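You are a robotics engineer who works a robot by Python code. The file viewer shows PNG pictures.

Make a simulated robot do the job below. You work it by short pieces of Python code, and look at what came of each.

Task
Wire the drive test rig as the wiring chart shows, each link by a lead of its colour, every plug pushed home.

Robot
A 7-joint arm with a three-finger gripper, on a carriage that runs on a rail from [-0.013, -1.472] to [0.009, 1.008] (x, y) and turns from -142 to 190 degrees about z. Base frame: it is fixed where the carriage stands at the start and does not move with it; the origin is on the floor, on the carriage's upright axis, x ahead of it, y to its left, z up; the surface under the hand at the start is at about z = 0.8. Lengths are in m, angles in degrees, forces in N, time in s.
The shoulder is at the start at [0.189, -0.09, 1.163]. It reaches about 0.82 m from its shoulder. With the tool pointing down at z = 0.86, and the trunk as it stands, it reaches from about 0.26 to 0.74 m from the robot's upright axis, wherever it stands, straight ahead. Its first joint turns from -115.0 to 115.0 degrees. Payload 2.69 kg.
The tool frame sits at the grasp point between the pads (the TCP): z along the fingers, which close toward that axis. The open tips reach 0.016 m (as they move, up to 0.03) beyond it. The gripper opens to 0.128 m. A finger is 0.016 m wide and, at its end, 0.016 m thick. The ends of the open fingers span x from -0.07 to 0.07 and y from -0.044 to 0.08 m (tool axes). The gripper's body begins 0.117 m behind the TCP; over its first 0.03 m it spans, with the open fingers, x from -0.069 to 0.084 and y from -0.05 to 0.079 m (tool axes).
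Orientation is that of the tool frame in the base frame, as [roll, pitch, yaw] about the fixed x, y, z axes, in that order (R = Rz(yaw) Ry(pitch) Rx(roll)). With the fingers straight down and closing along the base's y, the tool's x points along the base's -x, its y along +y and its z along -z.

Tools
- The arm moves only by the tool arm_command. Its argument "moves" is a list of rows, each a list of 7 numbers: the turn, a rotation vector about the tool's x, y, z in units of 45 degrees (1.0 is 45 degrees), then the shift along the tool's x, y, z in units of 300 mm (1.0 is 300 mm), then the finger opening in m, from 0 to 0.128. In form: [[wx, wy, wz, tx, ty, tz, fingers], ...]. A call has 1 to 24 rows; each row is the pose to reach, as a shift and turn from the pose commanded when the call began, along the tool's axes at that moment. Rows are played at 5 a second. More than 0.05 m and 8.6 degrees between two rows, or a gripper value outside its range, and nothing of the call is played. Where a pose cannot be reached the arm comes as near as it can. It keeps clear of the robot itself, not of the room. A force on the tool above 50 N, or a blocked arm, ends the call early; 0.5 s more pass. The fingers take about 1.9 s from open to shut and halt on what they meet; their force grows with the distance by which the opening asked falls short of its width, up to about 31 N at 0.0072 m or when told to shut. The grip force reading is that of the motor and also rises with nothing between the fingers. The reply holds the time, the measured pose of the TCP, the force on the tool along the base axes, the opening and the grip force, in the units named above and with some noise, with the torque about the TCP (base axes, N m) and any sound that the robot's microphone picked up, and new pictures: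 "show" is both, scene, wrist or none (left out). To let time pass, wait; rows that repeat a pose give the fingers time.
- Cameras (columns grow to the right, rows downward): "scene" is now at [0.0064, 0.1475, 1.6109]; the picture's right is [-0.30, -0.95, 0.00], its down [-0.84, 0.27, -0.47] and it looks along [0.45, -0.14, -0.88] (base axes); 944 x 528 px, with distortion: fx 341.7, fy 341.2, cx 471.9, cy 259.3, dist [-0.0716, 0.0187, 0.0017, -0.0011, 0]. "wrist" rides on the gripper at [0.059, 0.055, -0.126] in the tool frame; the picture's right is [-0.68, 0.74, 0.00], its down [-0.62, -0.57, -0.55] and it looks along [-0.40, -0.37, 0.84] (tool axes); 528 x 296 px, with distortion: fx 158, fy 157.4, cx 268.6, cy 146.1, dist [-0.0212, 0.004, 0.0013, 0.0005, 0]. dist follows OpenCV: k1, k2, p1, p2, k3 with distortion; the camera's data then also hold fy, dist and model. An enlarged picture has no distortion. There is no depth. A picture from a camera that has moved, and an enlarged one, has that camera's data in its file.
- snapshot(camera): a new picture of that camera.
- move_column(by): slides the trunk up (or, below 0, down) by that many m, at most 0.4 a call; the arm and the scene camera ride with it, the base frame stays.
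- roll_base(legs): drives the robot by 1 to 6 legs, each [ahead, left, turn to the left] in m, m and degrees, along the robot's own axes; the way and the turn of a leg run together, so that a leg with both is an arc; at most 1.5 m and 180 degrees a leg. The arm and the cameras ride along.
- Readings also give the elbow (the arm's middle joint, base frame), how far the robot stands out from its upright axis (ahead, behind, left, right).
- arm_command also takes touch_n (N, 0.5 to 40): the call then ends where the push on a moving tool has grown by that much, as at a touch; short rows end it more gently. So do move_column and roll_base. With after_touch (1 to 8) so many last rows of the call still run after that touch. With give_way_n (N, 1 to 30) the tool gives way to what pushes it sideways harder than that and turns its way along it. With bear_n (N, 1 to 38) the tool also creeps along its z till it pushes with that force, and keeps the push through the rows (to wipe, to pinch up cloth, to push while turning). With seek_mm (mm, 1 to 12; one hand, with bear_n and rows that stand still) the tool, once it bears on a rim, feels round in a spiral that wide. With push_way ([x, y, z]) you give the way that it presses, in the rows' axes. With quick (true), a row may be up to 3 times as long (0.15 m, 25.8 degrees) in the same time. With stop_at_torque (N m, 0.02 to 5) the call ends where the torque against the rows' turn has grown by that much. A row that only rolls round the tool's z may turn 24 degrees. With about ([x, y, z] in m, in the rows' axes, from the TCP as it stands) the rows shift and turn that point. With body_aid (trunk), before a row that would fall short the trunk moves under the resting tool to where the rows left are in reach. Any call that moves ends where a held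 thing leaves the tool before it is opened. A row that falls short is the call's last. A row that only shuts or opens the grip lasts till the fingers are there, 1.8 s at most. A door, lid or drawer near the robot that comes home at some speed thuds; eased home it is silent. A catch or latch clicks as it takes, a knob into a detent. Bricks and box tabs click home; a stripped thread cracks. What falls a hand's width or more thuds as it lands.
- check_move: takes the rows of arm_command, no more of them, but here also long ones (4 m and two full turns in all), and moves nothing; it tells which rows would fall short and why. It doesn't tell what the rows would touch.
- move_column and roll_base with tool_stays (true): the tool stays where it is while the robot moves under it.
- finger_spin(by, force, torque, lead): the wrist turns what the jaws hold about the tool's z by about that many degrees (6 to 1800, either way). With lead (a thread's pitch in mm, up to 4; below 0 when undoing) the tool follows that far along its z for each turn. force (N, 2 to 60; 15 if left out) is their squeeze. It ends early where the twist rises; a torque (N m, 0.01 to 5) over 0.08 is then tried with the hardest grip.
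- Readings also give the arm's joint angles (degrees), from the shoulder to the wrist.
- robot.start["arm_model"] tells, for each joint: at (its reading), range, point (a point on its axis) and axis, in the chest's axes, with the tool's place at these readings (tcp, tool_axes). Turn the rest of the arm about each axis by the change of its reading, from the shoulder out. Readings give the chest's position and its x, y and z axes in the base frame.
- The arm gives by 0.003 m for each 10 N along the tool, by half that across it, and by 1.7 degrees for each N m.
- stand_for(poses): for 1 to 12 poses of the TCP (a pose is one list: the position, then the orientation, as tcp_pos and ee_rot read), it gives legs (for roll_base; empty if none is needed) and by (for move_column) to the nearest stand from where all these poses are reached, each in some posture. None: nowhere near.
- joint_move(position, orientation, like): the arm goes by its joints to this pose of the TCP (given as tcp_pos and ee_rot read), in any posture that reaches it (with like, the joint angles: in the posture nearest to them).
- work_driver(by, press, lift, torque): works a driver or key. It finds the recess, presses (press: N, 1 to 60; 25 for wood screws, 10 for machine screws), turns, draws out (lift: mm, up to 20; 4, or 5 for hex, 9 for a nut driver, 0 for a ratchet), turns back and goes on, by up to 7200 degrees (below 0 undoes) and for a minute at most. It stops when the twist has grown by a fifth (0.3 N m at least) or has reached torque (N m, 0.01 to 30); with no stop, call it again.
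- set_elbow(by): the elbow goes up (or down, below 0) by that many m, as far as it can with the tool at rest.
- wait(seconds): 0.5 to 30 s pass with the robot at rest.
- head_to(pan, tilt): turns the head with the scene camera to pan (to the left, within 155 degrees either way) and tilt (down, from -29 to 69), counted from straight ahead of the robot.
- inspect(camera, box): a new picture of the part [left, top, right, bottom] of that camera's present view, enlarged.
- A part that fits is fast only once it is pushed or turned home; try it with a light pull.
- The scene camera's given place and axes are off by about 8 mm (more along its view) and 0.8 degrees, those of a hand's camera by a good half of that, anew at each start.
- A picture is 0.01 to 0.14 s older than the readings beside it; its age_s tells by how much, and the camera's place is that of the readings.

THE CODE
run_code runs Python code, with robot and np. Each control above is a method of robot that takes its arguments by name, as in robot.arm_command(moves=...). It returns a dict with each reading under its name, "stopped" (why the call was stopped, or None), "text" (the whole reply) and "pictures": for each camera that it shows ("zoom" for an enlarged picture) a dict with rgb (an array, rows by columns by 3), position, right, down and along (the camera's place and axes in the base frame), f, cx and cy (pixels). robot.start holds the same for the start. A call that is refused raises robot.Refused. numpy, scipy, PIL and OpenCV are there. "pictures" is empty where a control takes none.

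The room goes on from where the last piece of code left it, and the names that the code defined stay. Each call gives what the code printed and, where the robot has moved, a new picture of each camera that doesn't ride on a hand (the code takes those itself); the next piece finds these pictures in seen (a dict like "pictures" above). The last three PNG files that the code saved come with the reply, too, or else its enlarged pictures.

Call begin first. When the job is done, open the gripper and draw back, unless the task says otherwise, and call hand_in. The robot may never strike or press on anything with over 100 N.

Request:
begin()

```text
The code runs in /workdir/runs/start0.
time_s: 0.0
tcp_pos: [0.5388, -0.2455, 1.082]
ee_rot: [-180.0, 0.0, -179.9]
force: [0.1, 0.0, -0.1]
torque: [0.02, 0.02, 0.03]
gripper_width: 0.1279
gripper_force: 0.0
joint angles: [34.9, -10.9, 25.6, 88.9, -21.8, 77.3, -45.7]
elbow: [0.3299, -0.1535, 1.4229]
trunk travel left (down, up): [-0.8, 0.19]
robot x, y, heading: [-0.0015, 0.0022, 0.1]
stands out: [0.619, 0.219, 1.219, 1.683]
chest position: [0.0001, 0.0002, 1.1826]
chest axes: [[1.0, 0.0, 0.0], [0.0, 1.0, 0.0], [0.0, 0.0, 1.0]]
head pan, tilt: [-17.7, 61.6]
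at 0 s; pictures: scene
```

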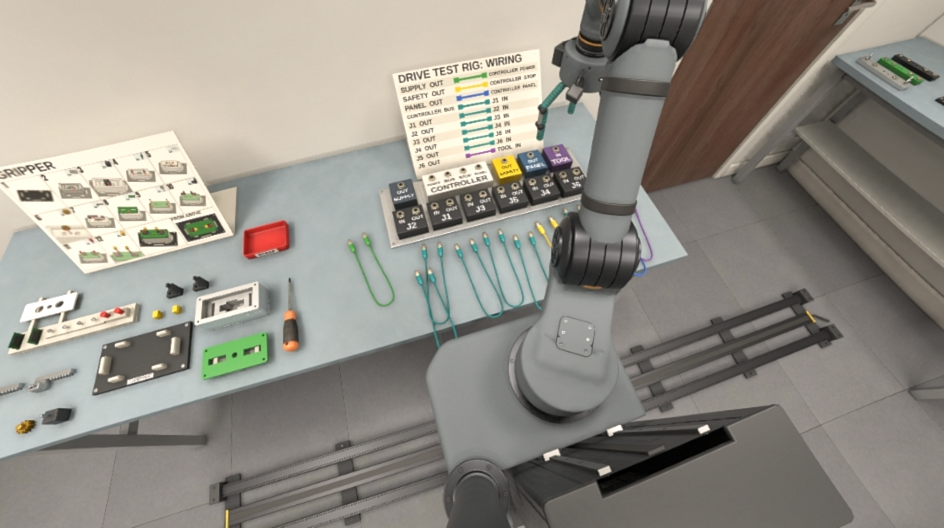

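```python
import json
print({k:v for k,v in robot.start.items() if k not in('pictures',)})
from PIL import Image
def save(p,name):
    Image.fromarray(np.asarray(p['rgb']).astype('uint8')).save(name)
r=robot.inspect(camera='scene',box=[380,40,580,180]); save(r['pictures']['zoom'],'a.png')
print({k:v for k,v in r['pictures']['zoom'].items() if k!='rgb'}, r['pictures']['zoom']['rgb'].shape)
r=robot.inspect(camera='scene',box=[375,130,605,260]); save(r['pictures']['zoom'],'b.png')
r=robot.snapshot(camera='wrist'); save(r['pictures']['wrist'],'c.png')
print({k:v for k,v in r['pictures']['wrist'].items() if k!='rgb'})
```

```text
{'stopped': None, 'text': 'time_s: 0.0\ntcp_pos: [0.5388, -0.2455, 1.082]\nee_rot: [-180.0, 0.0, -179.9]\nforce: [0.1, 0.0, -0.1]\ntorque: [0.02, 0.02, 0.03]\ngripper_width: 0.1279\ngripper_force: 0.0\njoint angles: [34.9, -10.9, 25.6, 88.9, -21.8, 77.3, -45.7]\nelbow: [0.3299, -0.1535, 1.4229]\ntrunk travel left (down, up): [-0.8, 0.19]\nrobot x, y, heading: [-0.0015, 0.0022, 0.1]\nstands out: [0.619, 0.219, 1.219, 1.683]\nchest position: [0.0001, 0.0002, 1.1826]\nchest axes: [[1.0, 0.0, 0.0], [0.0, 1.0, 0.0], [0.0, 0.0, 1.0]]\nhead pan, tilt: [-17.7, 61.6]', 'time_s': 0.0, 'tcp_pos': [0.5388, -0.2455, 1.082], 'ee_rot': [-180.0, 0.0, -179.9], 'force': [0.1, 0.0, -0.1], 'torque': [0.02, 0.02, 0.03], 'gripper_width': 0.1279, 'gripper_force': 0.0, 'joint angles': [34.9, -10.9, 25.6, 88.9, -21.8, 77.3, -45.7], 'elbow': [0.3299, -0.1535, 1.4229], 'trunk travel left (down, up)': [-0.8, 0.19], 'robot x, y, heading': [-0.0015, 0.0022, 0.1], 'stands out': [0.619, 0.219, 1.219, 1.683], 'chest position': [0.0001, 0.0002, 1.1826], 'chest axes': [[1.0, 0.0, 0.0], [0.0, 1.0, 0.0], [0.0, 0.0, 1.0]], 'head pan, tilt': [-17.7, 61.6], 'arm_model': {'at': [34.85, -10.9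, 25.64, 88.85, -21.79, 77.31, -45.74], 'range': [[-112.0, 112.0], [-135.0, 135.0], [-18.0, 155.0], [2.0, 147.0], [-164.0, 164.0], [-164.0, 164.0], [-172.0, 172.0]], 'point': [[0.06, 0.0, -0.1], [0.1888, -0.0897, -0.02], [0.1888, -0.0897, 0.0], [0.3314, -0.153, 0.2437], [0.4067, -0.1865, 0.2447], [0.5385, -0.2451, 0.179], [0.5385, -0.245, 0.109]], 'axis': [[0.0, 0.0, -1.0], [0.0, 0.0, -1.0], [0.406, 0.9139, 0.0], [0.406, 0.9139, 0.0], [0.8316, -0.3694, -0.4147], [0.6206, 0.6042, -0.4999], [0.0004, 0.0002, -1.0]], 'slides': [False, False, False, False, False, False, False], 'tcp': [0.5386, -0.245, -0.101], 'tool_axes': [[-1.0, 0.0004, -0.0004], [0.0004, 1.0, 0.0002], [0.0004, 0.0002, -1.0]]}}
{'position': array([0.0064, 0.1475, 1.6109]), 'right': array([-0.304 , -0.9527,  0.    ]), 'down': array([-0.8384,  0.2675, -0.475 ]), 'along': array([ 0.4525, -0.1444, -0.88  ]), 'f': 1203.1, 'cx': 441.0, 'cy': 804.0, 'age_s': 0.033} (523, 944, 3)
{'position': array([ 0.4791, -0.1899,  1.2092]), 'right': array([ 6.768e-01,  7.361e-01, -2.000e-04]), 'down': array([ 0.6157, -0.5659,  0.5483]), 'along': array([ 0.4035, -0.3713, -0.8362]), 'f': 158.0, 'cx': 268.6, 'cy': 146.1, 'fy': 157.4, 'dist': array([-0.0212,  0.004 ,  0.0013,  0.0005,  0.    ]), 'model': 'radial', 'age_s': 0.032}
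at 0 s; pictures: a.png, b.png, c.png
```

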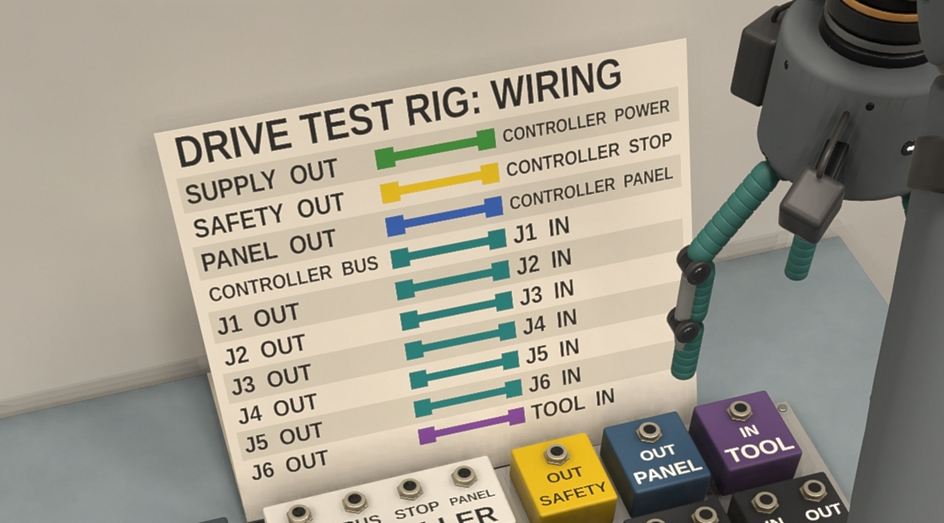

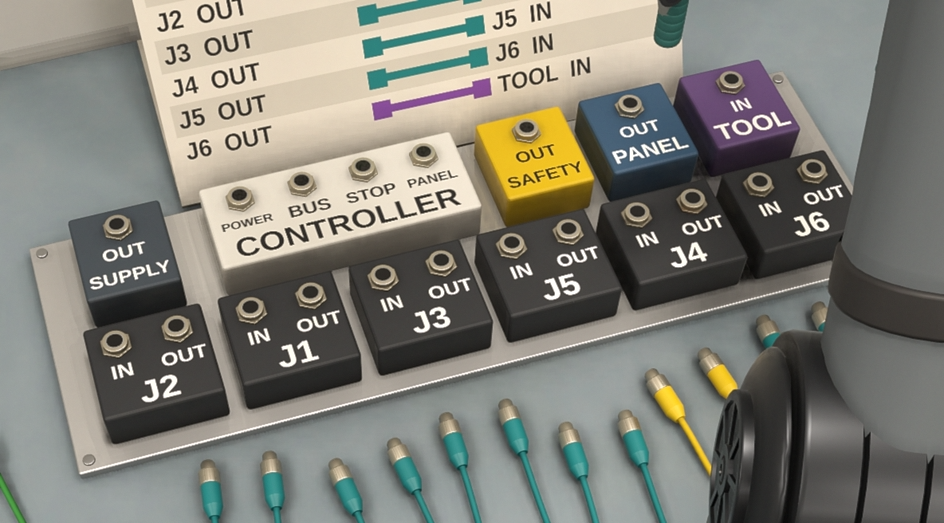

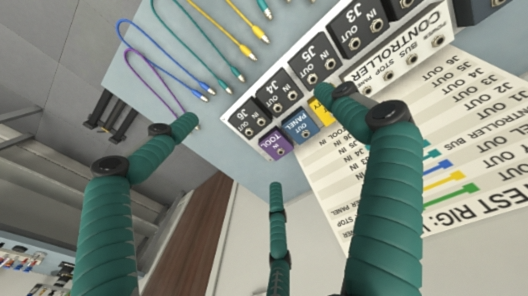

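```python
import time
r=robot.inspect(camera='scene',box=[330,210,570,360]); save(r['pictures']['zoom'],'a.png')
r=robot.inspect(camera='scene',box=[410,230,490,280]); save(r['pictures']['zoom'],'b.png')
r=robot.inspect(camera='wrist',box=[100,0,340,140]); save(r['pictures']['zoom'],'c.png')
print(seen.keys() if 'seen' in globals() else None)
import os; print(os.listdir('.'))
```

```text
dict_keys(['scene'])
['now.json', '.link', '.new', 'a.png', '.mark', 'c.png', '.shown', 'printed.txt', 'pics', 'b.png']
at 0 s; pictures: a.png, b.png, c.png
```

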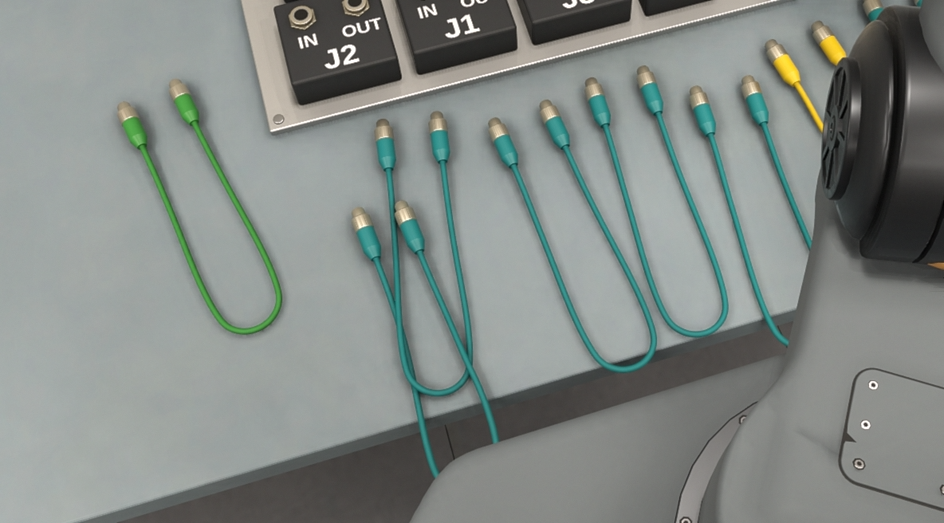

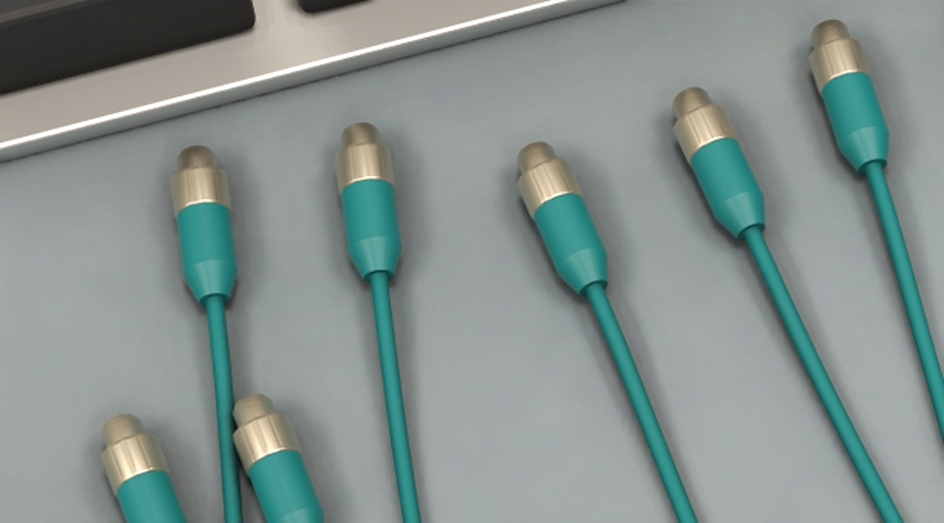

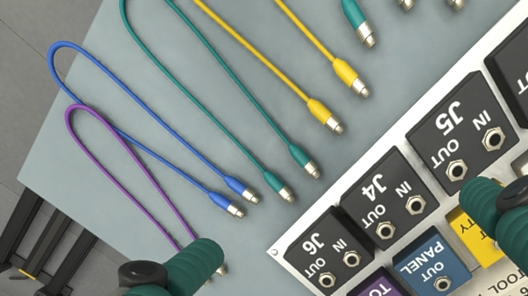

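```python
lib = r'''
import numpy as np, cv2, time, pickle
from PIL import Image, ImageDraw
from scipy.spatial.transform import Rotation as Rot
np.set_printoptions(precision=4,suppress=True,linewidth=160)
def save(p,name):
    a=p['rgb'] if isinstance(p,dict) else p
    Image.fromarray(np.asarray(a).astype('uint8')).save(name)
def RM(rpy): return Rot.from_euler('xyz',rpy,degrees=True).as_matrix()
def RPY(R): return Rot.from_matrix(R).as_euler('xyz',degrees=True)
def rot(axis,deg):
    a=np.array(axis,float); return Rot.from_rotvec(a/np.linalg.norm(a)*np.radians(deg)).as_matrix()
def unit(v):
    v=np.array(v,float); return v/np.linalg.norm(v)
def camR(p):
    R=np.array([p['right'],p['down'],p['along']],float).T
    u,s,vt=np.linalg.svd(R); return u@vt
def camK(p):
    K=np.array([[p['f'],0,p['cx']],[0,p.get('fy',p['f']),p['cy']],[0,0,1.]])
    d=np.array(p.get('dist',np.zeros(5)),float)
    return K,d
def ray(p,uv):
    K,d=camK(p)
    n=cv2.undistortPointsIter(np.array([[uv]],float),K,d,None,None,(3,50,1e-9))[0,0]
    return np.array(p['position'],float),unit(camR(p)@np.array([n[0],n[1],1.]))
def proj(p,X):
    K,d=camK(p); X=np.atleast_2d(np.array(X,float))
    Xc=(X-np.array(p['position']))@camR(p)
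    uv,_=cv2.projectPoints(Xc,np.zeros(3),np.zeros(3),K,d)
    return uv[:,0,:].squeeze()
def onz(p,uv,z):
    o,d=ray(p,uv); return o+d*(z-o[2])/d[2]
def tri(rays):
    A=np.zeros((3,3));b=np.zeros(3)
    for o,d in rays:
        M=np.eye(3)-np.outer(d,d);A+=M;b+=M@o
    X=np.linalg.solve(A,b)
    return X,[float(np.linalg.norm(np.cross(X-o,d))) for o,d in rays]
def tile(ims,cols=2,scale=1):
    ims=[np.asarray(i['rgb'] if isinstance(i,dict) else i).astype('uint8') for i in ims]
    h=max(i.shape[0] for i in ims);w=max(i.shape[1] for i in ims)
    rows=(len(ims)+cols-1)//cols
    out=np.zeros((h*rows,w*cols,3),'uint8')
    for k,i in enumerate(ims): out[k//cols*h:k//cols*h+i.shape[0],k%cols*w:k%cols*w+i.shape[1]]=i
    if scale!=1: out=cv2.resize(out,None,fx=scale,fy=scale,interpolation=cv2.INTER_CUBIC)
    return out
'''
open('lib.py','w').write(lib); exec(lib)
ims=[];zs=[]
for w in (0.128,0.06,0.03,0.012,0.0):
    r=robot.arm_command(moves=[[0,0,0,0,0,0,w]]*3,show='wrist')
    print(w,r['gripper_width'],r['gripper_force'],r['time_s'])
    ims.append(r['pictures']['wrist'])
    zs.append(robot.inspect(camera='scene',box=[500,30,640,160])['pictures']['zoom'])
print(r['text'])
save(tile(ims,2),'a.png'); save(tile(zs,3,0.7),'b.png')
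print([z['rgb'].shape for z in zs])
```

```text
0.128 0.1279 0.0 0.8
0.06 0.0604 0.1 2.4
0.03 0.0296 0.1 3.5
0.012 0.0125 0.0 4.8
0.0 0.0026 31.0 5.8
time_s: 5.8
tcp_pos: [0.5388, -0.2456, 1.0821]
ee_rot: [-180.0, 0.0, -179.9]
force: [-0.1, -0.2, -0.4]
mean force: [0.12, 0.12, 0.32]
torque: [-0.01, 0.01, 0.03]
gripper_width: 0.0026
gripper_force: 31.0
joint angles: [34.9, -10.9, 25.6, 88.9, -21.8, 77.3, -45.7]
elbow: [0.3299, -0.1535, 1.4229]
joints allow a turn about the tool's z of: [230.0, -130.0]
trunk travel left (down, up): [-0.8, 0.19]
robot x, y, heading: [-0.0015, 0.0022, 0.1]
stands out: [0.608, 0.218, 1.219, 1.683]
chest position: [0.0001, 0.0002, 1.1826]
chest axes: [[1.0, 0.0, 0.0], [0.0, 1.0, 0.0], [0.0, 0.0, 1.0]]
head pan, tilt: [-17.7, 61.6]
[(523, 944, 3), (523, 944, 3), (523, 944, 3), (523, 944, 3), (523, 944, 3)]
at 6 s; pictures: scene, a.png, b.png
```

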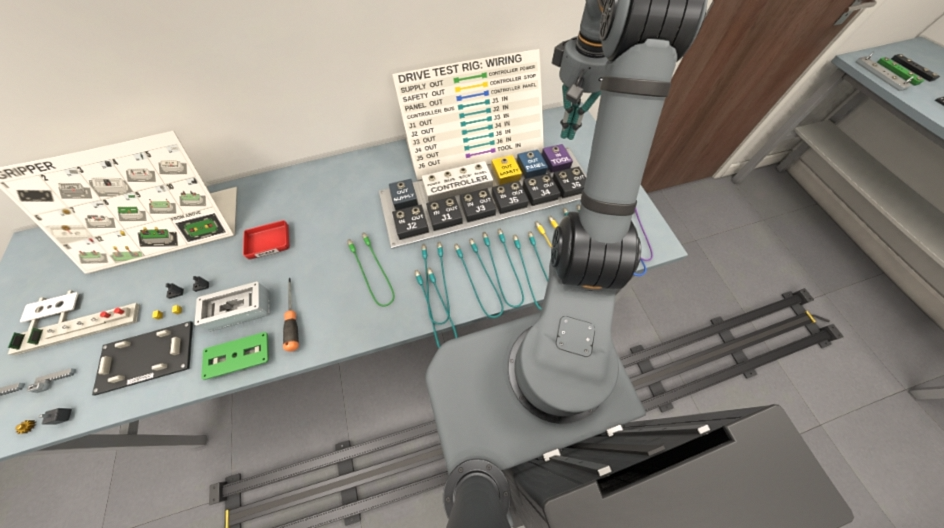

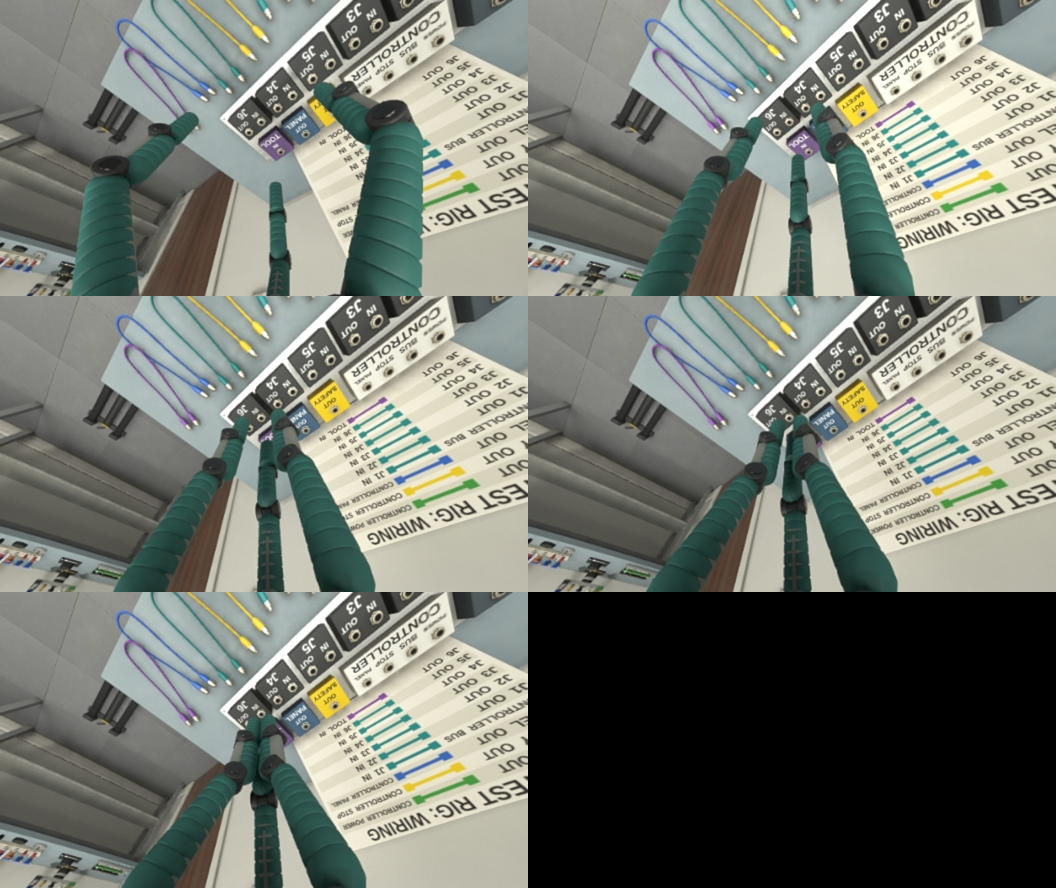

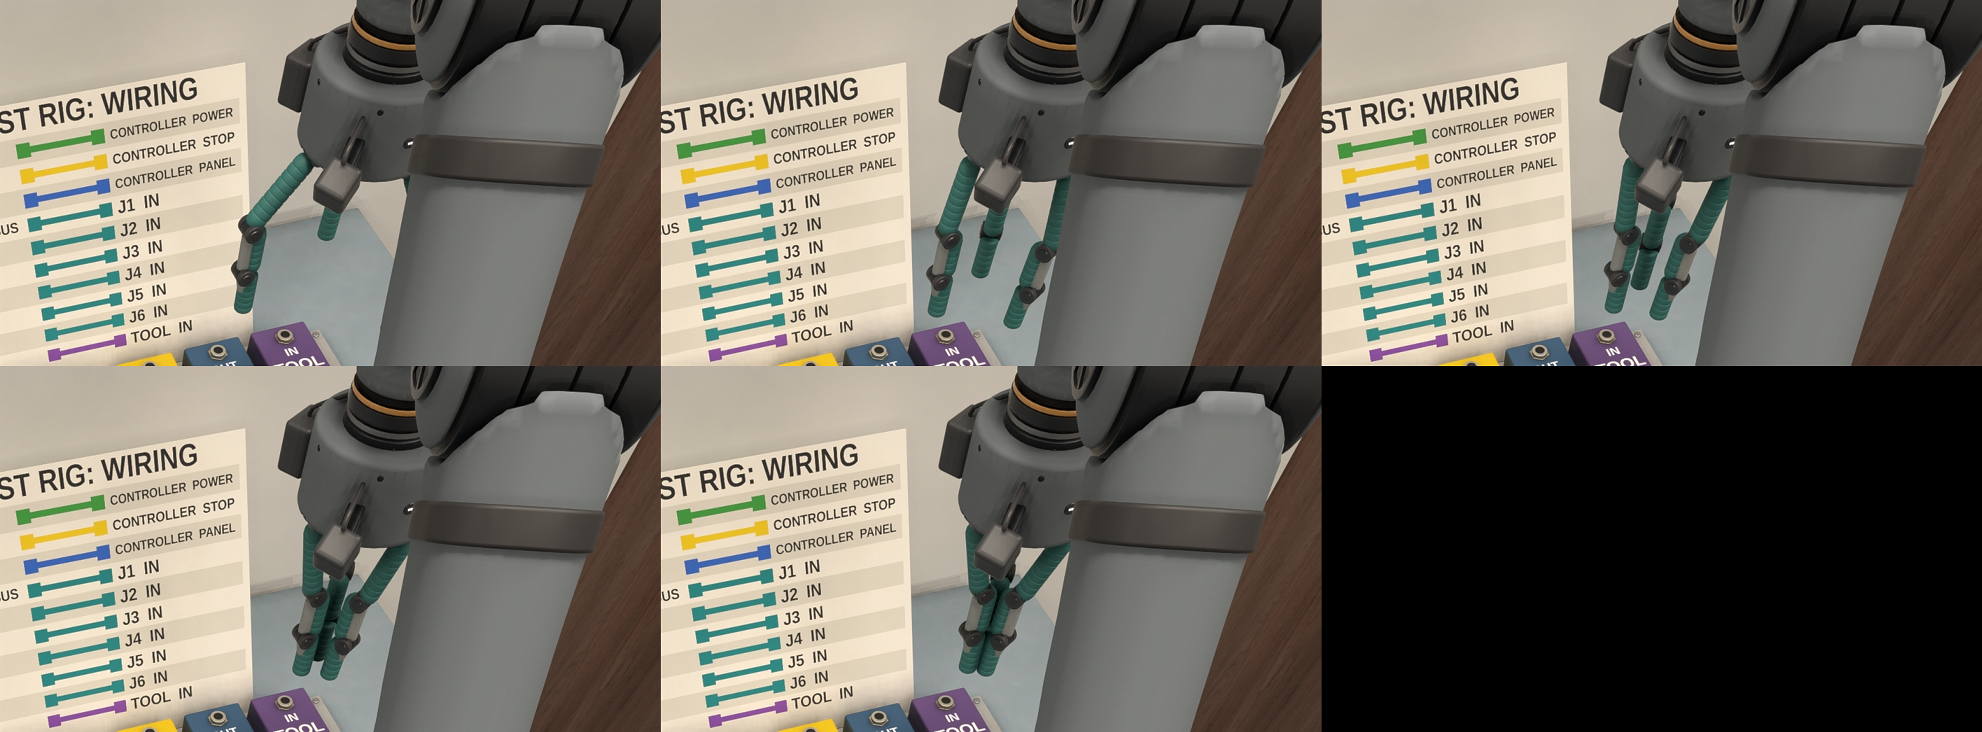

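```python
p0=robot.start['pictures']['scene']
print({k:v for k,v in p0.items() if k!='rgb'})
for n,uv,z in [('edge L',(0,457),.8),('edge',(430,333),.8),('corner R',(688,255),.8),('back',(400,141),.8),('back R',(583,100),.8),('plate FL',(393,247),.805),('plate BL',(381,193),.805),('green1',(351,243),.807),('green2',(365,237),.807),('J2in',(403,214),.84),('J2out',(418,210),.84),('supply',(404,185),.84),('tool',(553,150),.84),('J6out',(573,171),.84),('chart BL',(418,180),.8)]:
    print(n,onz(p0,uv,z))
r=robot.head_to(pan=-10,tilt=55)
print(r['text'])
```

```text
{'position': array([0.0064, 0.1475, 1.6109]), 'right': array([-0.304 , -0.9527,  0.    ]), 'down': array([-0.8384,  0.2675, -0.475 ]), 'along': array([ 0.4525, -0.1444, -0.88  ]), 'f': 341.7, 'cx': 471.9, 'cy': 259.3, 'fy': 341.2, 'dist': array([-0.0716,  0.0187,  0.0017, -0.0011,  0.    ]), 'model': 'radial', 'age_s': 0.033}
edge L [0.2737 1.1255 0.8   ]
edge [0.2607 0.1728 0.8   ]
corner R [ 0.2533 -0.5661  0.8   ]
back [0.9294 0.107  0.8   ]
back R [ 0.9422 -0.5865  0.8   ]
plate FL [0.5232 0.2097 0.805 ]
plate BL [0.7216 0.2074 0.805 ]
green1 [0.5706 0.3186 0.807 ]
green2 [0.5781 0.2781 0.807 ]
J2in [0.5972 0.1595 0.84  ]
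J2out [0.5978 0.1167 0.84  ]
supply [0.6991 0.135  0.84  ]
tool [ 0.6986 -0.3417  0.84  ]
J6out [ 0.5996 -0.3629  0.84  ]
chart BL [0.7414 0.0886 0.8   ]
time_s: 6.8
tcp_pos: [0.5388, -0.2456, 1.0821]
ee_rot: [-180.0, 0.0, -179.9]
force: [0.1, -0.1, -0.2]
torque: [0.01, 0.0, 0.01]
gripper_width: 0.0026
gripper_force: 30.7
joint angles: [34.9, -10.9, 25.6, 88.9, -21.8, 77.3, -45.7]
elbow: [0.3299, -0.1535, 1.4229]
trunk travel left (down, up): [-0.8, 0.19]
robot x, y, heading: [-0.0015, 0.0022, 0.1]
stands out: [0.608, 0.219, 1.219, 1.683]
chest position: [0.0001, 0.0002, 1.1826]
chest axes: [[1.0, 0.0, 0.0], [0.0, 1.0, 0.0], [0.0, 0.0, 1.0]]
head pan, tilt: [-10.1, 55.1]
at 7 s; pictures: scene
```

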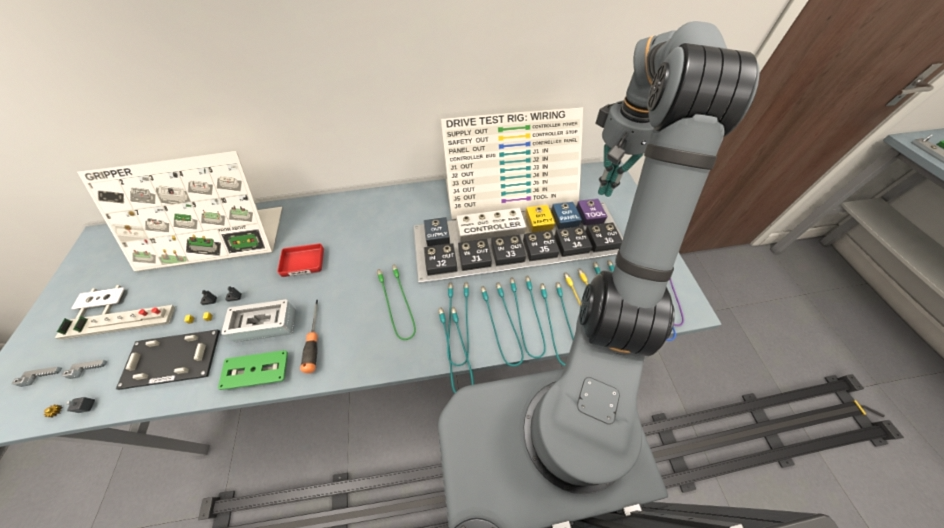

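```python
lib2 = r'''
class S: pass
if 'st' not in globals():
    st=S(); st.r=robot.start; st.w=0.0; st.log=[]
def upd(r):
    st.r=r
    if r.get('stopped'): print('STOPPED:',r['stopped'])
    for k in r:
        if 'sound' in k or 'heard' in k: print('SOUND',k,r[k])
    return r
def pose(r=None):
    r=r or st.r
    return np.array(r['tcp_pos'],float),RM(r['ee_rot'])
def brief(r=None):
    r=r or st.r
    print('t',r['time_s'],'p',r['tcp_pos'],'rpy',r['ee_rot'],'F',r.get('mean force',r['force']),'T',r['torque'],'w',r['gripper_width'],r['gripper_force'],'q',r['joint angles'])
def row(p0,R0,p,R,w):
    return [float(x) for x in list(Rot.from_matrix(R0.T@R).as_rotvec()/np.radians(45))+list(R0.T@(np.array(p)-p0)/0.3)+[w]]
def interp(p0,R0,p1,R1,step=0.03,astep=6,about=None):
    a=np.zeros(3) if about is None else np.array(about,float)
    rv=Rot.from_matrix(R0.T@R1).as_rotvec()
    q0=p0+R0@a;q1=np.array(p1)+R1@a
    n=max(1,int(np.ceil(max(np.linalg.norm(q1-q0)/step,np.linalg.norm(np.array(p1)-p0)/step,np.degrees(np.linalg.norm(rv))/astep))))
    out=[]
    for i in range(1,n+1):
        R=R0@Rot.from_rotvec(rv*i/n).as_matrix()
        out.append((q0+(q1-q0)*i/n-R@a,R))
    return out
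def play(path,w=None,base=None,**kw):
    if w is None: w=st.w
    st.w=w
    p0,R0=base if base is not None else pose()
    for i in range(0,len(path),24):
        ch=path[i:i+24]
        r=upd(robot.arm_command(moves=[row(p0,R0,p,R,w) for p,R in ch],**kw))
        if r['stopped']: return r
        p0,R0=ch[-1]
    return r
def goto(p=None,R=None,w=None,step=0.03,astep=6,about=None,**kw):
    p0,R0=pose()
    p=p0 if p is None else np.array(p,float); R=R0 if R is None else R
    r=play(interp(p0,R0,p,R,step,astep,about),w,**kw)
    if not r['stopped']:
        pm,Rm=pose(); e=np.linalg.norm(pm-p); ea=np.degrees(Rot.from_matrix(Rm.T@R).magnitude())
        if e>0.003 or ea>1.5: print('goto off by',round(e,4),round(ea,1))
    return r
def grip(w,n=2):
    st.w=w
    return upd(robot.arm_command(moves=[[0,0,0,0,0,0,w]]*n))
def chk(poses):
    p0,R0=pose()
    return robot.check_move(moves=[row(p0,R0,p,R,st.w) for p,R in poses])
def snap(cam='wrist'):
    return robot.snapshot(camera=cam)['pictures'][cam]
def zoom(cam,box):
    return robot.inspect(camera=cam,box=[int(round(b)) for b in box])['pictures']['zoom']
def zoomuv(cam,uv,k=6):
    W,H=(528,296) if cam=='wrist' else (944,528)
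    w=W/k;h=H/k
    l=min(max(uv[0]-w/2,0),W-w);t=min(max(uv[1]-h/2,0),H-h)
    return zoom(cam,[l,t,l+w,t+h])
AM=robot.start['arm_model']
def fk(q,chest=None,axes=None):
    T=np.eye(4);pts=[];axs=[]
    for i in range(7):
        pt=np.array(AM['point'][i]);ax=unit(AM['axis'][i])
        pts.append(T[:3,:3]@pt+T[:3,3]);axs.append(T[:3,:3]@ax)
        R=rot(ax,q[i]-AM['at'][i]);M=np.eye(4);M[:3,:3]=R;M[:3,3]=pt-R@pt
        T=T@M
    p=T[:3,:3]@np.array(AM['tcp'])+T[:3,3];R=T[:3,:3]@np.array(AM['tool_axes']).T
    c=np.array(st.r['chest position'] if chest is None else chest);A=np.array(st.r['chest axes']).T if axes is None else axes
    return c+A@p,A@R,np.array(pts)@A.T+c,np.array(axs)@A.T
'''
open('lib2.py','w').write(lib2); exec(lib2)
r=upd(robot.roll_base(legs=[[0,-0.42,0]])); print(r['text'])
r=upd(robot.head_to(pan=10,tilt=58))
SA=r['pictures']['scene']
print(fk(r['joint angles'])[:2])
```

```text
time_s: 9.3
tcp_pos: [0.5327, -0.6719, 1.0818]
ee_rot: [179.8, -0.1, 179.3]
force: [-0.5, -1.0, 0.8]
torque: [0.07, 0.03, 0.02]
gripper_width: 0.0026
gripper_force: 31.2
joint angles: [34.9, -10.9, 25.7, 88.8, -21.7, 77.4, -45.9]
elbow: [0.3248, -0.5749, 1.4258]
trunk travel left (down, up): [-0.8, 0.19]
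robot x, y, heading: [-0.0022, -0.4185, -0.6]
stands out: [0.608, 0.219, 1.637, 1.264]
chest position: [-0.0031, -0.419, 1.1825]
chest axes: [[0.9999, -0.0125, 0.0001], [0.0125, 0.9999, 0.0016], [-0.0001, -0.0016, 1.0]]
head pan, tilt: [-10.1, 55.1]
(array([ 0.5302, -0.67  ,  1.0822]), array([[-0.9999,  0.0144,  0.0003],
       [ 0.0144,  0.9999,  0.    ],
       [-0.0003,  0.    , -1.    ]]))
at 10 s; pictures: scene
```

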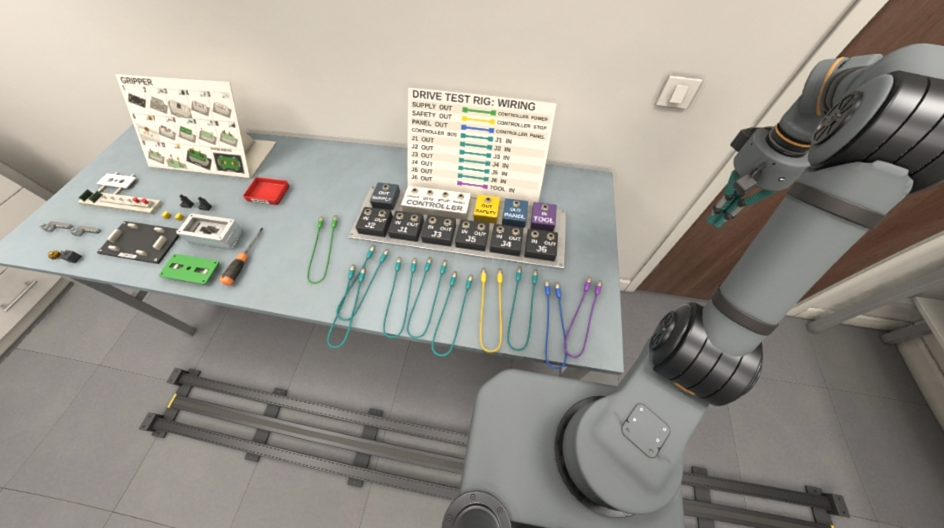

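```python
z1=zoom('scene',[295,205,475,365]); z2=zoom('scene',[440,225,620,385]); z3=zoom('scene',[345,170,575,275])
save(z1,'a.png');save(z2,'b.png')
def ortho(pics,x0,x1,y0,y1,z,res=0.0006):
    # image: up=+x, right=-y
    xs=np.arange(x1,x0,-res);ys=np.arange(y1,y0,-res)
    X,Y=np.meshgrid(xs,ys,indexing='ij');P=np.stack([X,Y,np.full_like(X,z)],-1).reshape(-1,3)
    out=np.zeros(X.shape+(3,),'uint8')
    for p in pics:
        Xc=(P-np.array(p['position']))@camR(p);K,d=camK(p)
        x=Xc[:,0]/Xc[:,2];y=Xc[:,1]/Xc[:,2];r2=x*x+y*y;f=1+d[0]*r2+d[1]*r2*r2
        xd=x*f+2*d[2]*x*y+d[3]*(r2+2*x*x);yd=y*f+d[2]*(r2+2*y*y)+2*d[3]*x*y
        u=(K[0,0]*xd+K[0,2]).reshape(X.shape).astype('float32');v=(K[1,1]*yd+K[1,2]).reshape(X.shape).astype('float32')
        im=np.asarray(p['rgb']).astype('uint8');m=(u>0)&(v>0)&(u<im.shape[1]-1)&(v<im.shape[0]-1)&(Xc[:,2].reshape(X.shape)>0)
        o=cv2.remap(im,u,v,cv2.INTER_LINEAR);out[m]=o[m]
    return out
def grid(out,x0,x1,y0,y1,res,step=0.05):
    out=out.copy()
    for x in np.arange(np.ceil(x0/step)*step,x1,step):
        v=int((x1-x)/res);cv2.line(out,(0,v),(12,v),(255,0,0),1);cv2.putText(out,'%.2f'%x,(14,v+4),0,0.4,(255,0,0),1)
    for y in np.arange(np.ceil(y0/step)*step,y1,step):
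        u=int((y1-y)/res);cv2.line(out,(u,0),(u,12),(255,0,0),1);cv2.putText(out,'%.2f'%y,(u-15,24),0,0.4,(255,0,0),1)
    return out
o=ortho([SA,z3,z1,z2],0.15,0.8,-0.6,0.4,0.805,0.0007)
save(grid(o,0.15,0.8,-0.6,0.4,0.0007),'c.png')
```

```text
at 10 s; pictures: a.png, b.png, c.png
```

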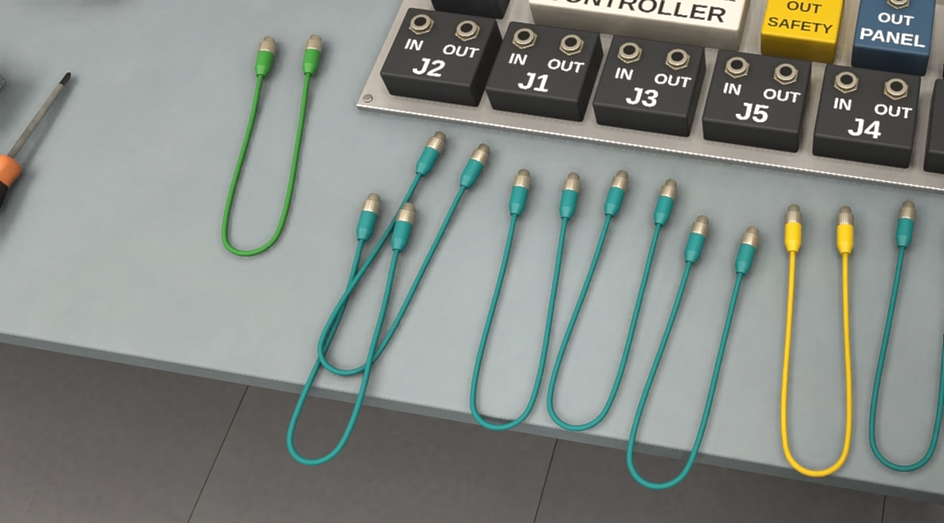

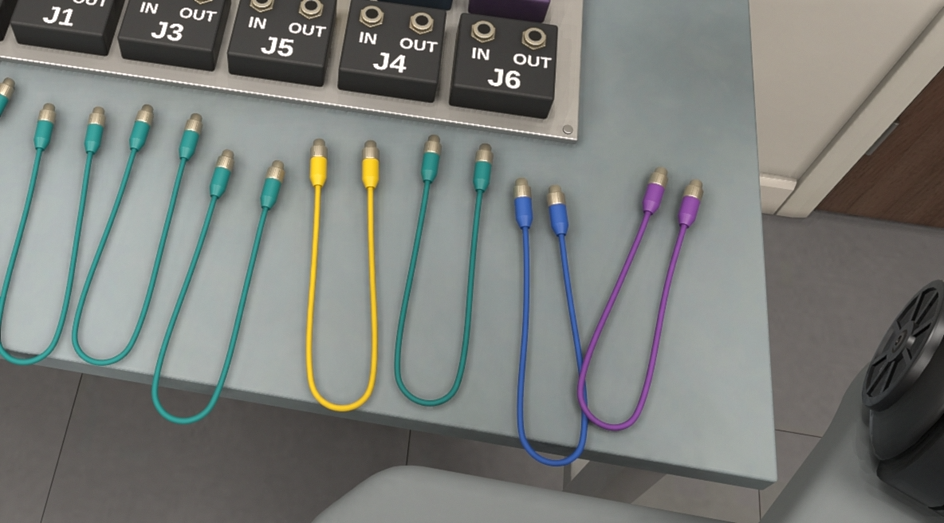

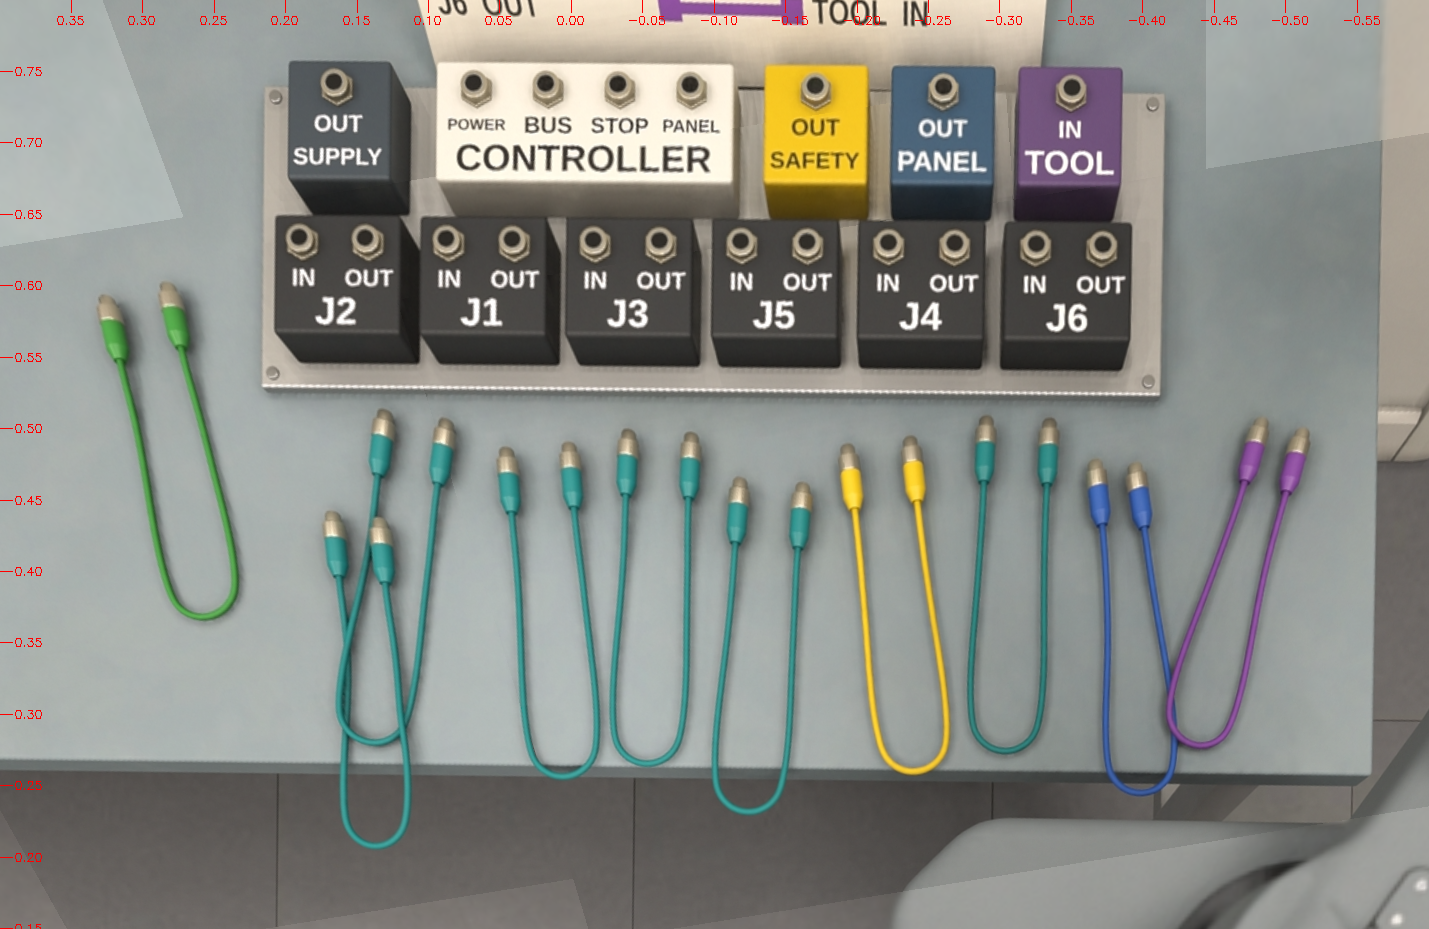

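```python
ZA=z3; save(ZA,'a.png')
ZAc=zoom('scene',[385,75,585,205])
r=upd(robot.roll_base(legs=[[0,0.42,0.6]])); brief(); print(r['robot x, y, heading'])
r=upd(robot.head_to(pan=-17,tilt=55))
SB=r['pictures']['scene']
ZB=zoom('scene',[375,180,605,285]); save(ZB,'b.png')
ZBc=zoom('scene',[385,85,585,215]); save(tile([ZAc,ZBc],1),'c.png')
```

```text
t 13.4 p [0.5376, -0.248, 1.0825] rpy [-179.9, 0.0, 179.8] F [0.3, -0.5, 0.8] T [-0.02, 0.0, 0.02] w 0.0026 30.8 q [34.9, -10.9, 25.6, 88.8, -21.8, 77.3, -45.7]
[-0.0015, 0.0008, -0.5]
at 15 s; pictures: scene, a.png, b.png, c.png
```

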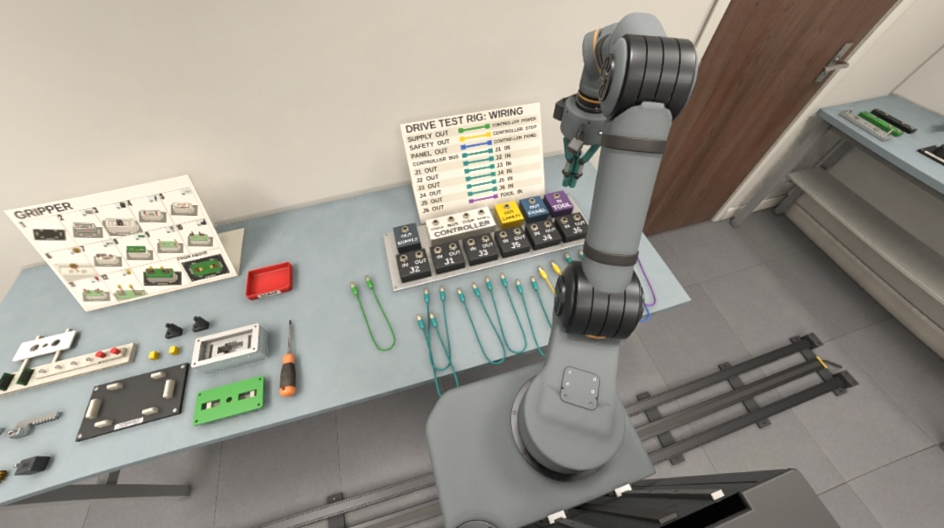

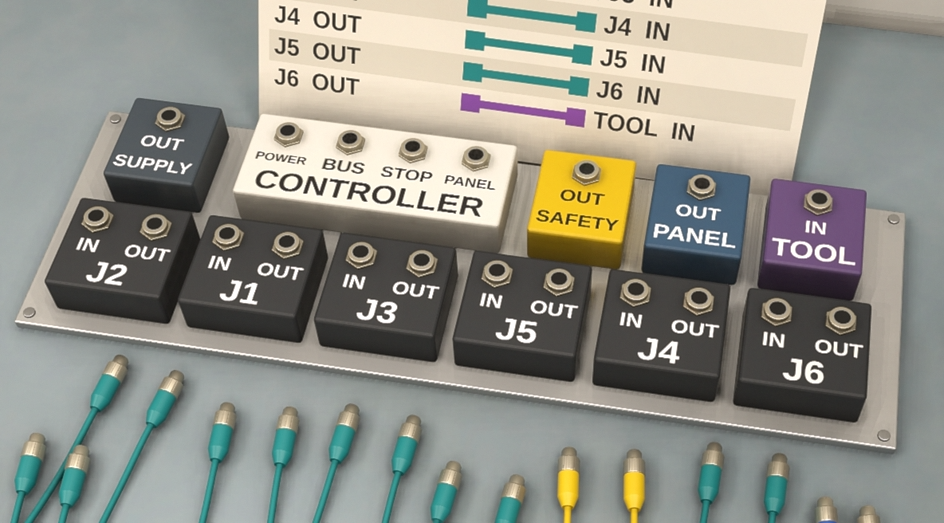

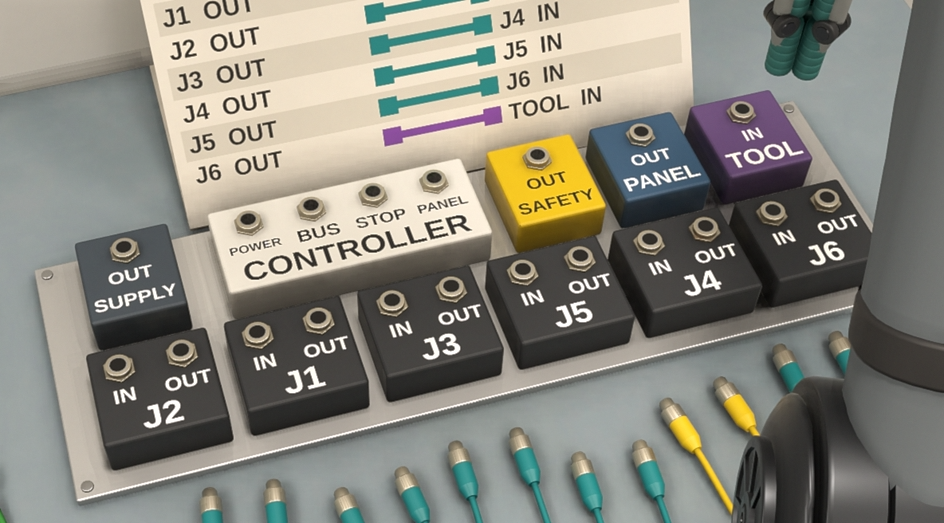

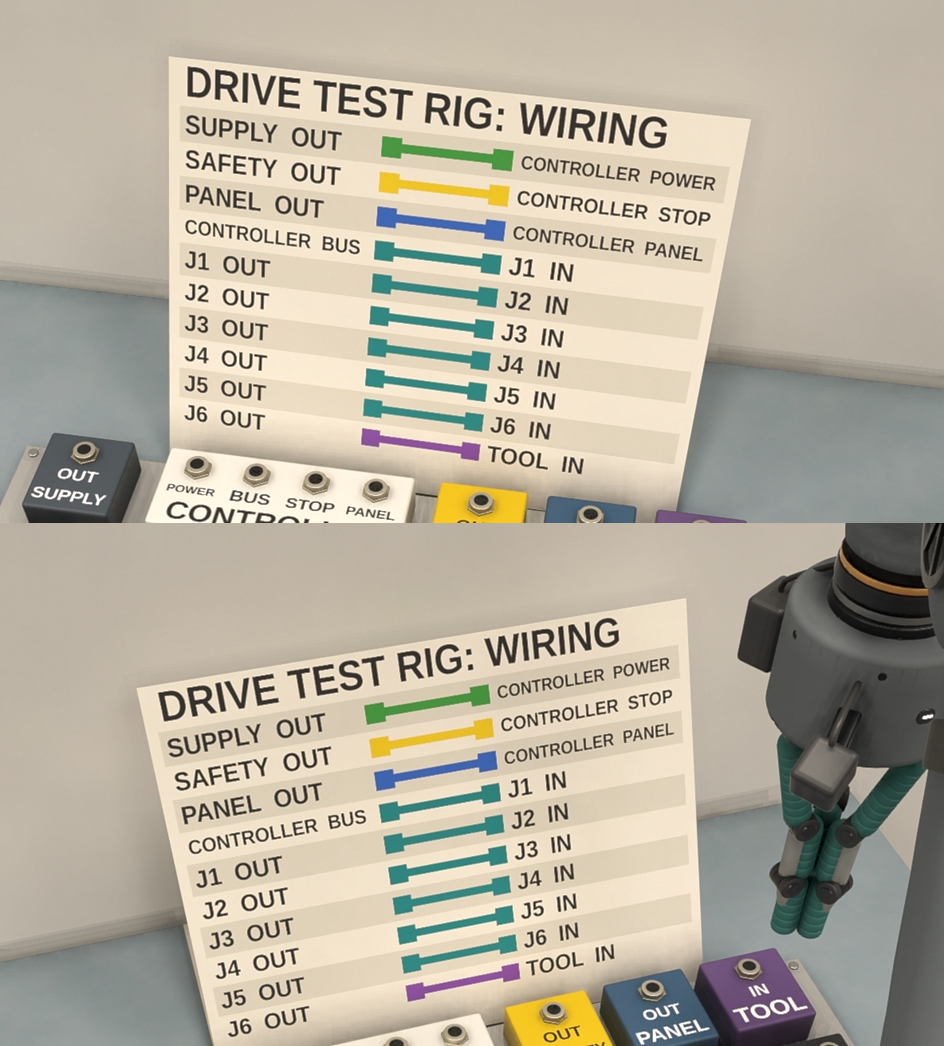

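```python
names=['SUP','POWER','BUS','STOP','CPANEL','SAFETY','PANEL','TOOL','J2I','J2O','J1I','J1O','J3I','J3O','J5I','J5O','J4I','J4O','J6I','J6O']
A=[(169,115),(287,131),(349,139),(412,147),(476,155),(586,170),(702,184),(819,199),(95,215),(154,224),(226,234),(286,242),(360,252),(422,261),(496,270),(559,279),(635,289),(698,298),(776,309),(842,318)]
B=[(123,247),(247,220),(310,206),(372,192),(433,179),(537,156),(640,132),(741,110),(118,365),(181,350),(256,332),(318,318),(391,301),(451,286),(522,269),(580,256),(649,239),(705,226),(772,211),(826,197)]
SOCK0={}
for n,a,b in zip(names,A,B):
    X,e=tri([ray(ZA,a),ray(ZB,b)]);SOCK0[n]=X;print(n,X,round(e[0],4))
print('chart TL',tri([ray(ZAc,(169,57)),ray(ZBc,(137,688-523))]))
print('chart TR',tri([ray(ZAc,(751,119)),ray(ZBc,(686,599-523))]))
print('purple L',tri([ray(ZAc,(370,437)),ray(ZBc,(415,992-523))]))
print('plate screw',tri([ray(ZA,(29,313)),ray(ZB,(87,487))]),tri([ray(ZA,(115,119)),ray(ZB,(47,275))]),tri([ray(ZA,(893,219)),ray(ZB,(789,108))]))
print('J2 box corner',tri([ray(ZA,(45,280)),ray(ZB,(97,444))]))
```

```text
SUP [0.7011 0.1439 0.848 ] 0.0023
POWER [0.6984 0.0516 0.8494] 0.0022
BUS [0.697  0.0037 0.8505] 0.0021
STOP [ 0.6963 -0.0442  0.851 ] 0.0021
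CPANEL [ 0.6964 -0.0922  0.8503] 0.0023
SAFETY [ 0.6928 -0.1744  0.853 ] 0.002
PANEL [ 0.6927 -0.259   0.8535] 0.0019
TOOL [ 0.6905 -0.343   0.8549] 0.002
J2I [0.5967 0.1668 0.8498] 0.0025
J2O [0.5963 0.123  0.8493] 0.0021
J1I [0.5959 0.0699 0.8493] 0.0019
J1O [0.5944 0.0256 0.8505] 0.0022
J3I [ 0.5942 -0.0277  0.85  ] 0.0023
J3O [ 0.5937 -0.0723  0.8504] 0.0018
J5I [ 0.5919 -0.1251  0.853 ] 0.002
J5O [ 0.5912 -0.1694  0.8527] 0.0021
J4I [ 0.5897 -0.2223  0.8547] 0.0019
J4O [ 0.5881 -0.2656  0.856 ] 0.0018
J6I [ 0.5869 -0.3186  0.8563] 0.002
J6O [ 0.5876 -0.3633  0.8556] 0.0015
chart TL (array([0.8877, 0.0879, 1.0668]), [0.001411318377878715, 0.0014113183778784162])
chart TR (array([ 0.8711, -0.3287,  1.072 ]), [0.0016250056395170354, 0.0016250056395169586])
purple L (array([ 0.7524, -0.0772,  0.8459]), [0.0022815579159589814, 0.0022815579159587633])
plate screw (array([0.5338, 0.2067, 0.8077]), [0.0024067308355334997, 0.002406730835533488]) (array([0.7243, 0.2037, 0.81  ]), [0.002331149824724365, 0.0023311498247242657]) (array([ 0.7102, -0.4027,  0.8213]), [0.0017720076759945554, 0.0017720076759941495])
J2 box corner (array([0.5491, 0.1928, 0.8312]), [0.0015504192925056804, 0.001550419292505846])
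at 15 s; pictures: none, as the robot has not moved
```

```python
RD=RM([180,0,180])
def Rdown(yaw=0): return rot([0,0,1],yaw)@RD
r=goto([0.58,-0.05,0.96],Rdown(0),w=0.1); brief()
p=snap(); save(cv2.resize(p['rgb'],None,fx=2,fy=2,interpolation=cv2.INTER_CUBIC),'a.png')
zs=[zoomuv('wrist',proj(p,SOCK0[n]),6) for n in ['J3I','J3O','J5I','STOP']]
save(tile(zs,2),'b.png'); print(zs[0]['f'],zs[0]['rgb'].shape)
for z,n in zip(zs,['J3I','J3O','J5I','STOP']): print(proj(z,SOCK0[n]))
pp,RR=pose(); print((np.array(p['position'])-pp)@RR, RR.T@camR(p))
```

```text
t 16.9 p [0.5801, -0.0479, 0.9596] rpy [-179.9, 0.0, 179.9] F [0.0, -0.1, -0.9] T [0.04, -0.02, 0.0] w 0.1006 0.1 q [17.3, -17.4, 35.4, 105.2, -12.0, 45.8, -11.8]
940.9 (296, 528, 3)
[266.2713 149.4856]
[264.7559 148.8147]
[266.4071 148.0616]
[264.4958 147.8693]
[ 0.0615  0.0547 -0.126 ] [[-0.6785 -0.6132 -0.4045]
 [ 0.7346 -0.5676 -0.3718]
 [-0.0016 -0.5494  0.8356]]
at 17 s; pictures: scene, a.png, b.png
```

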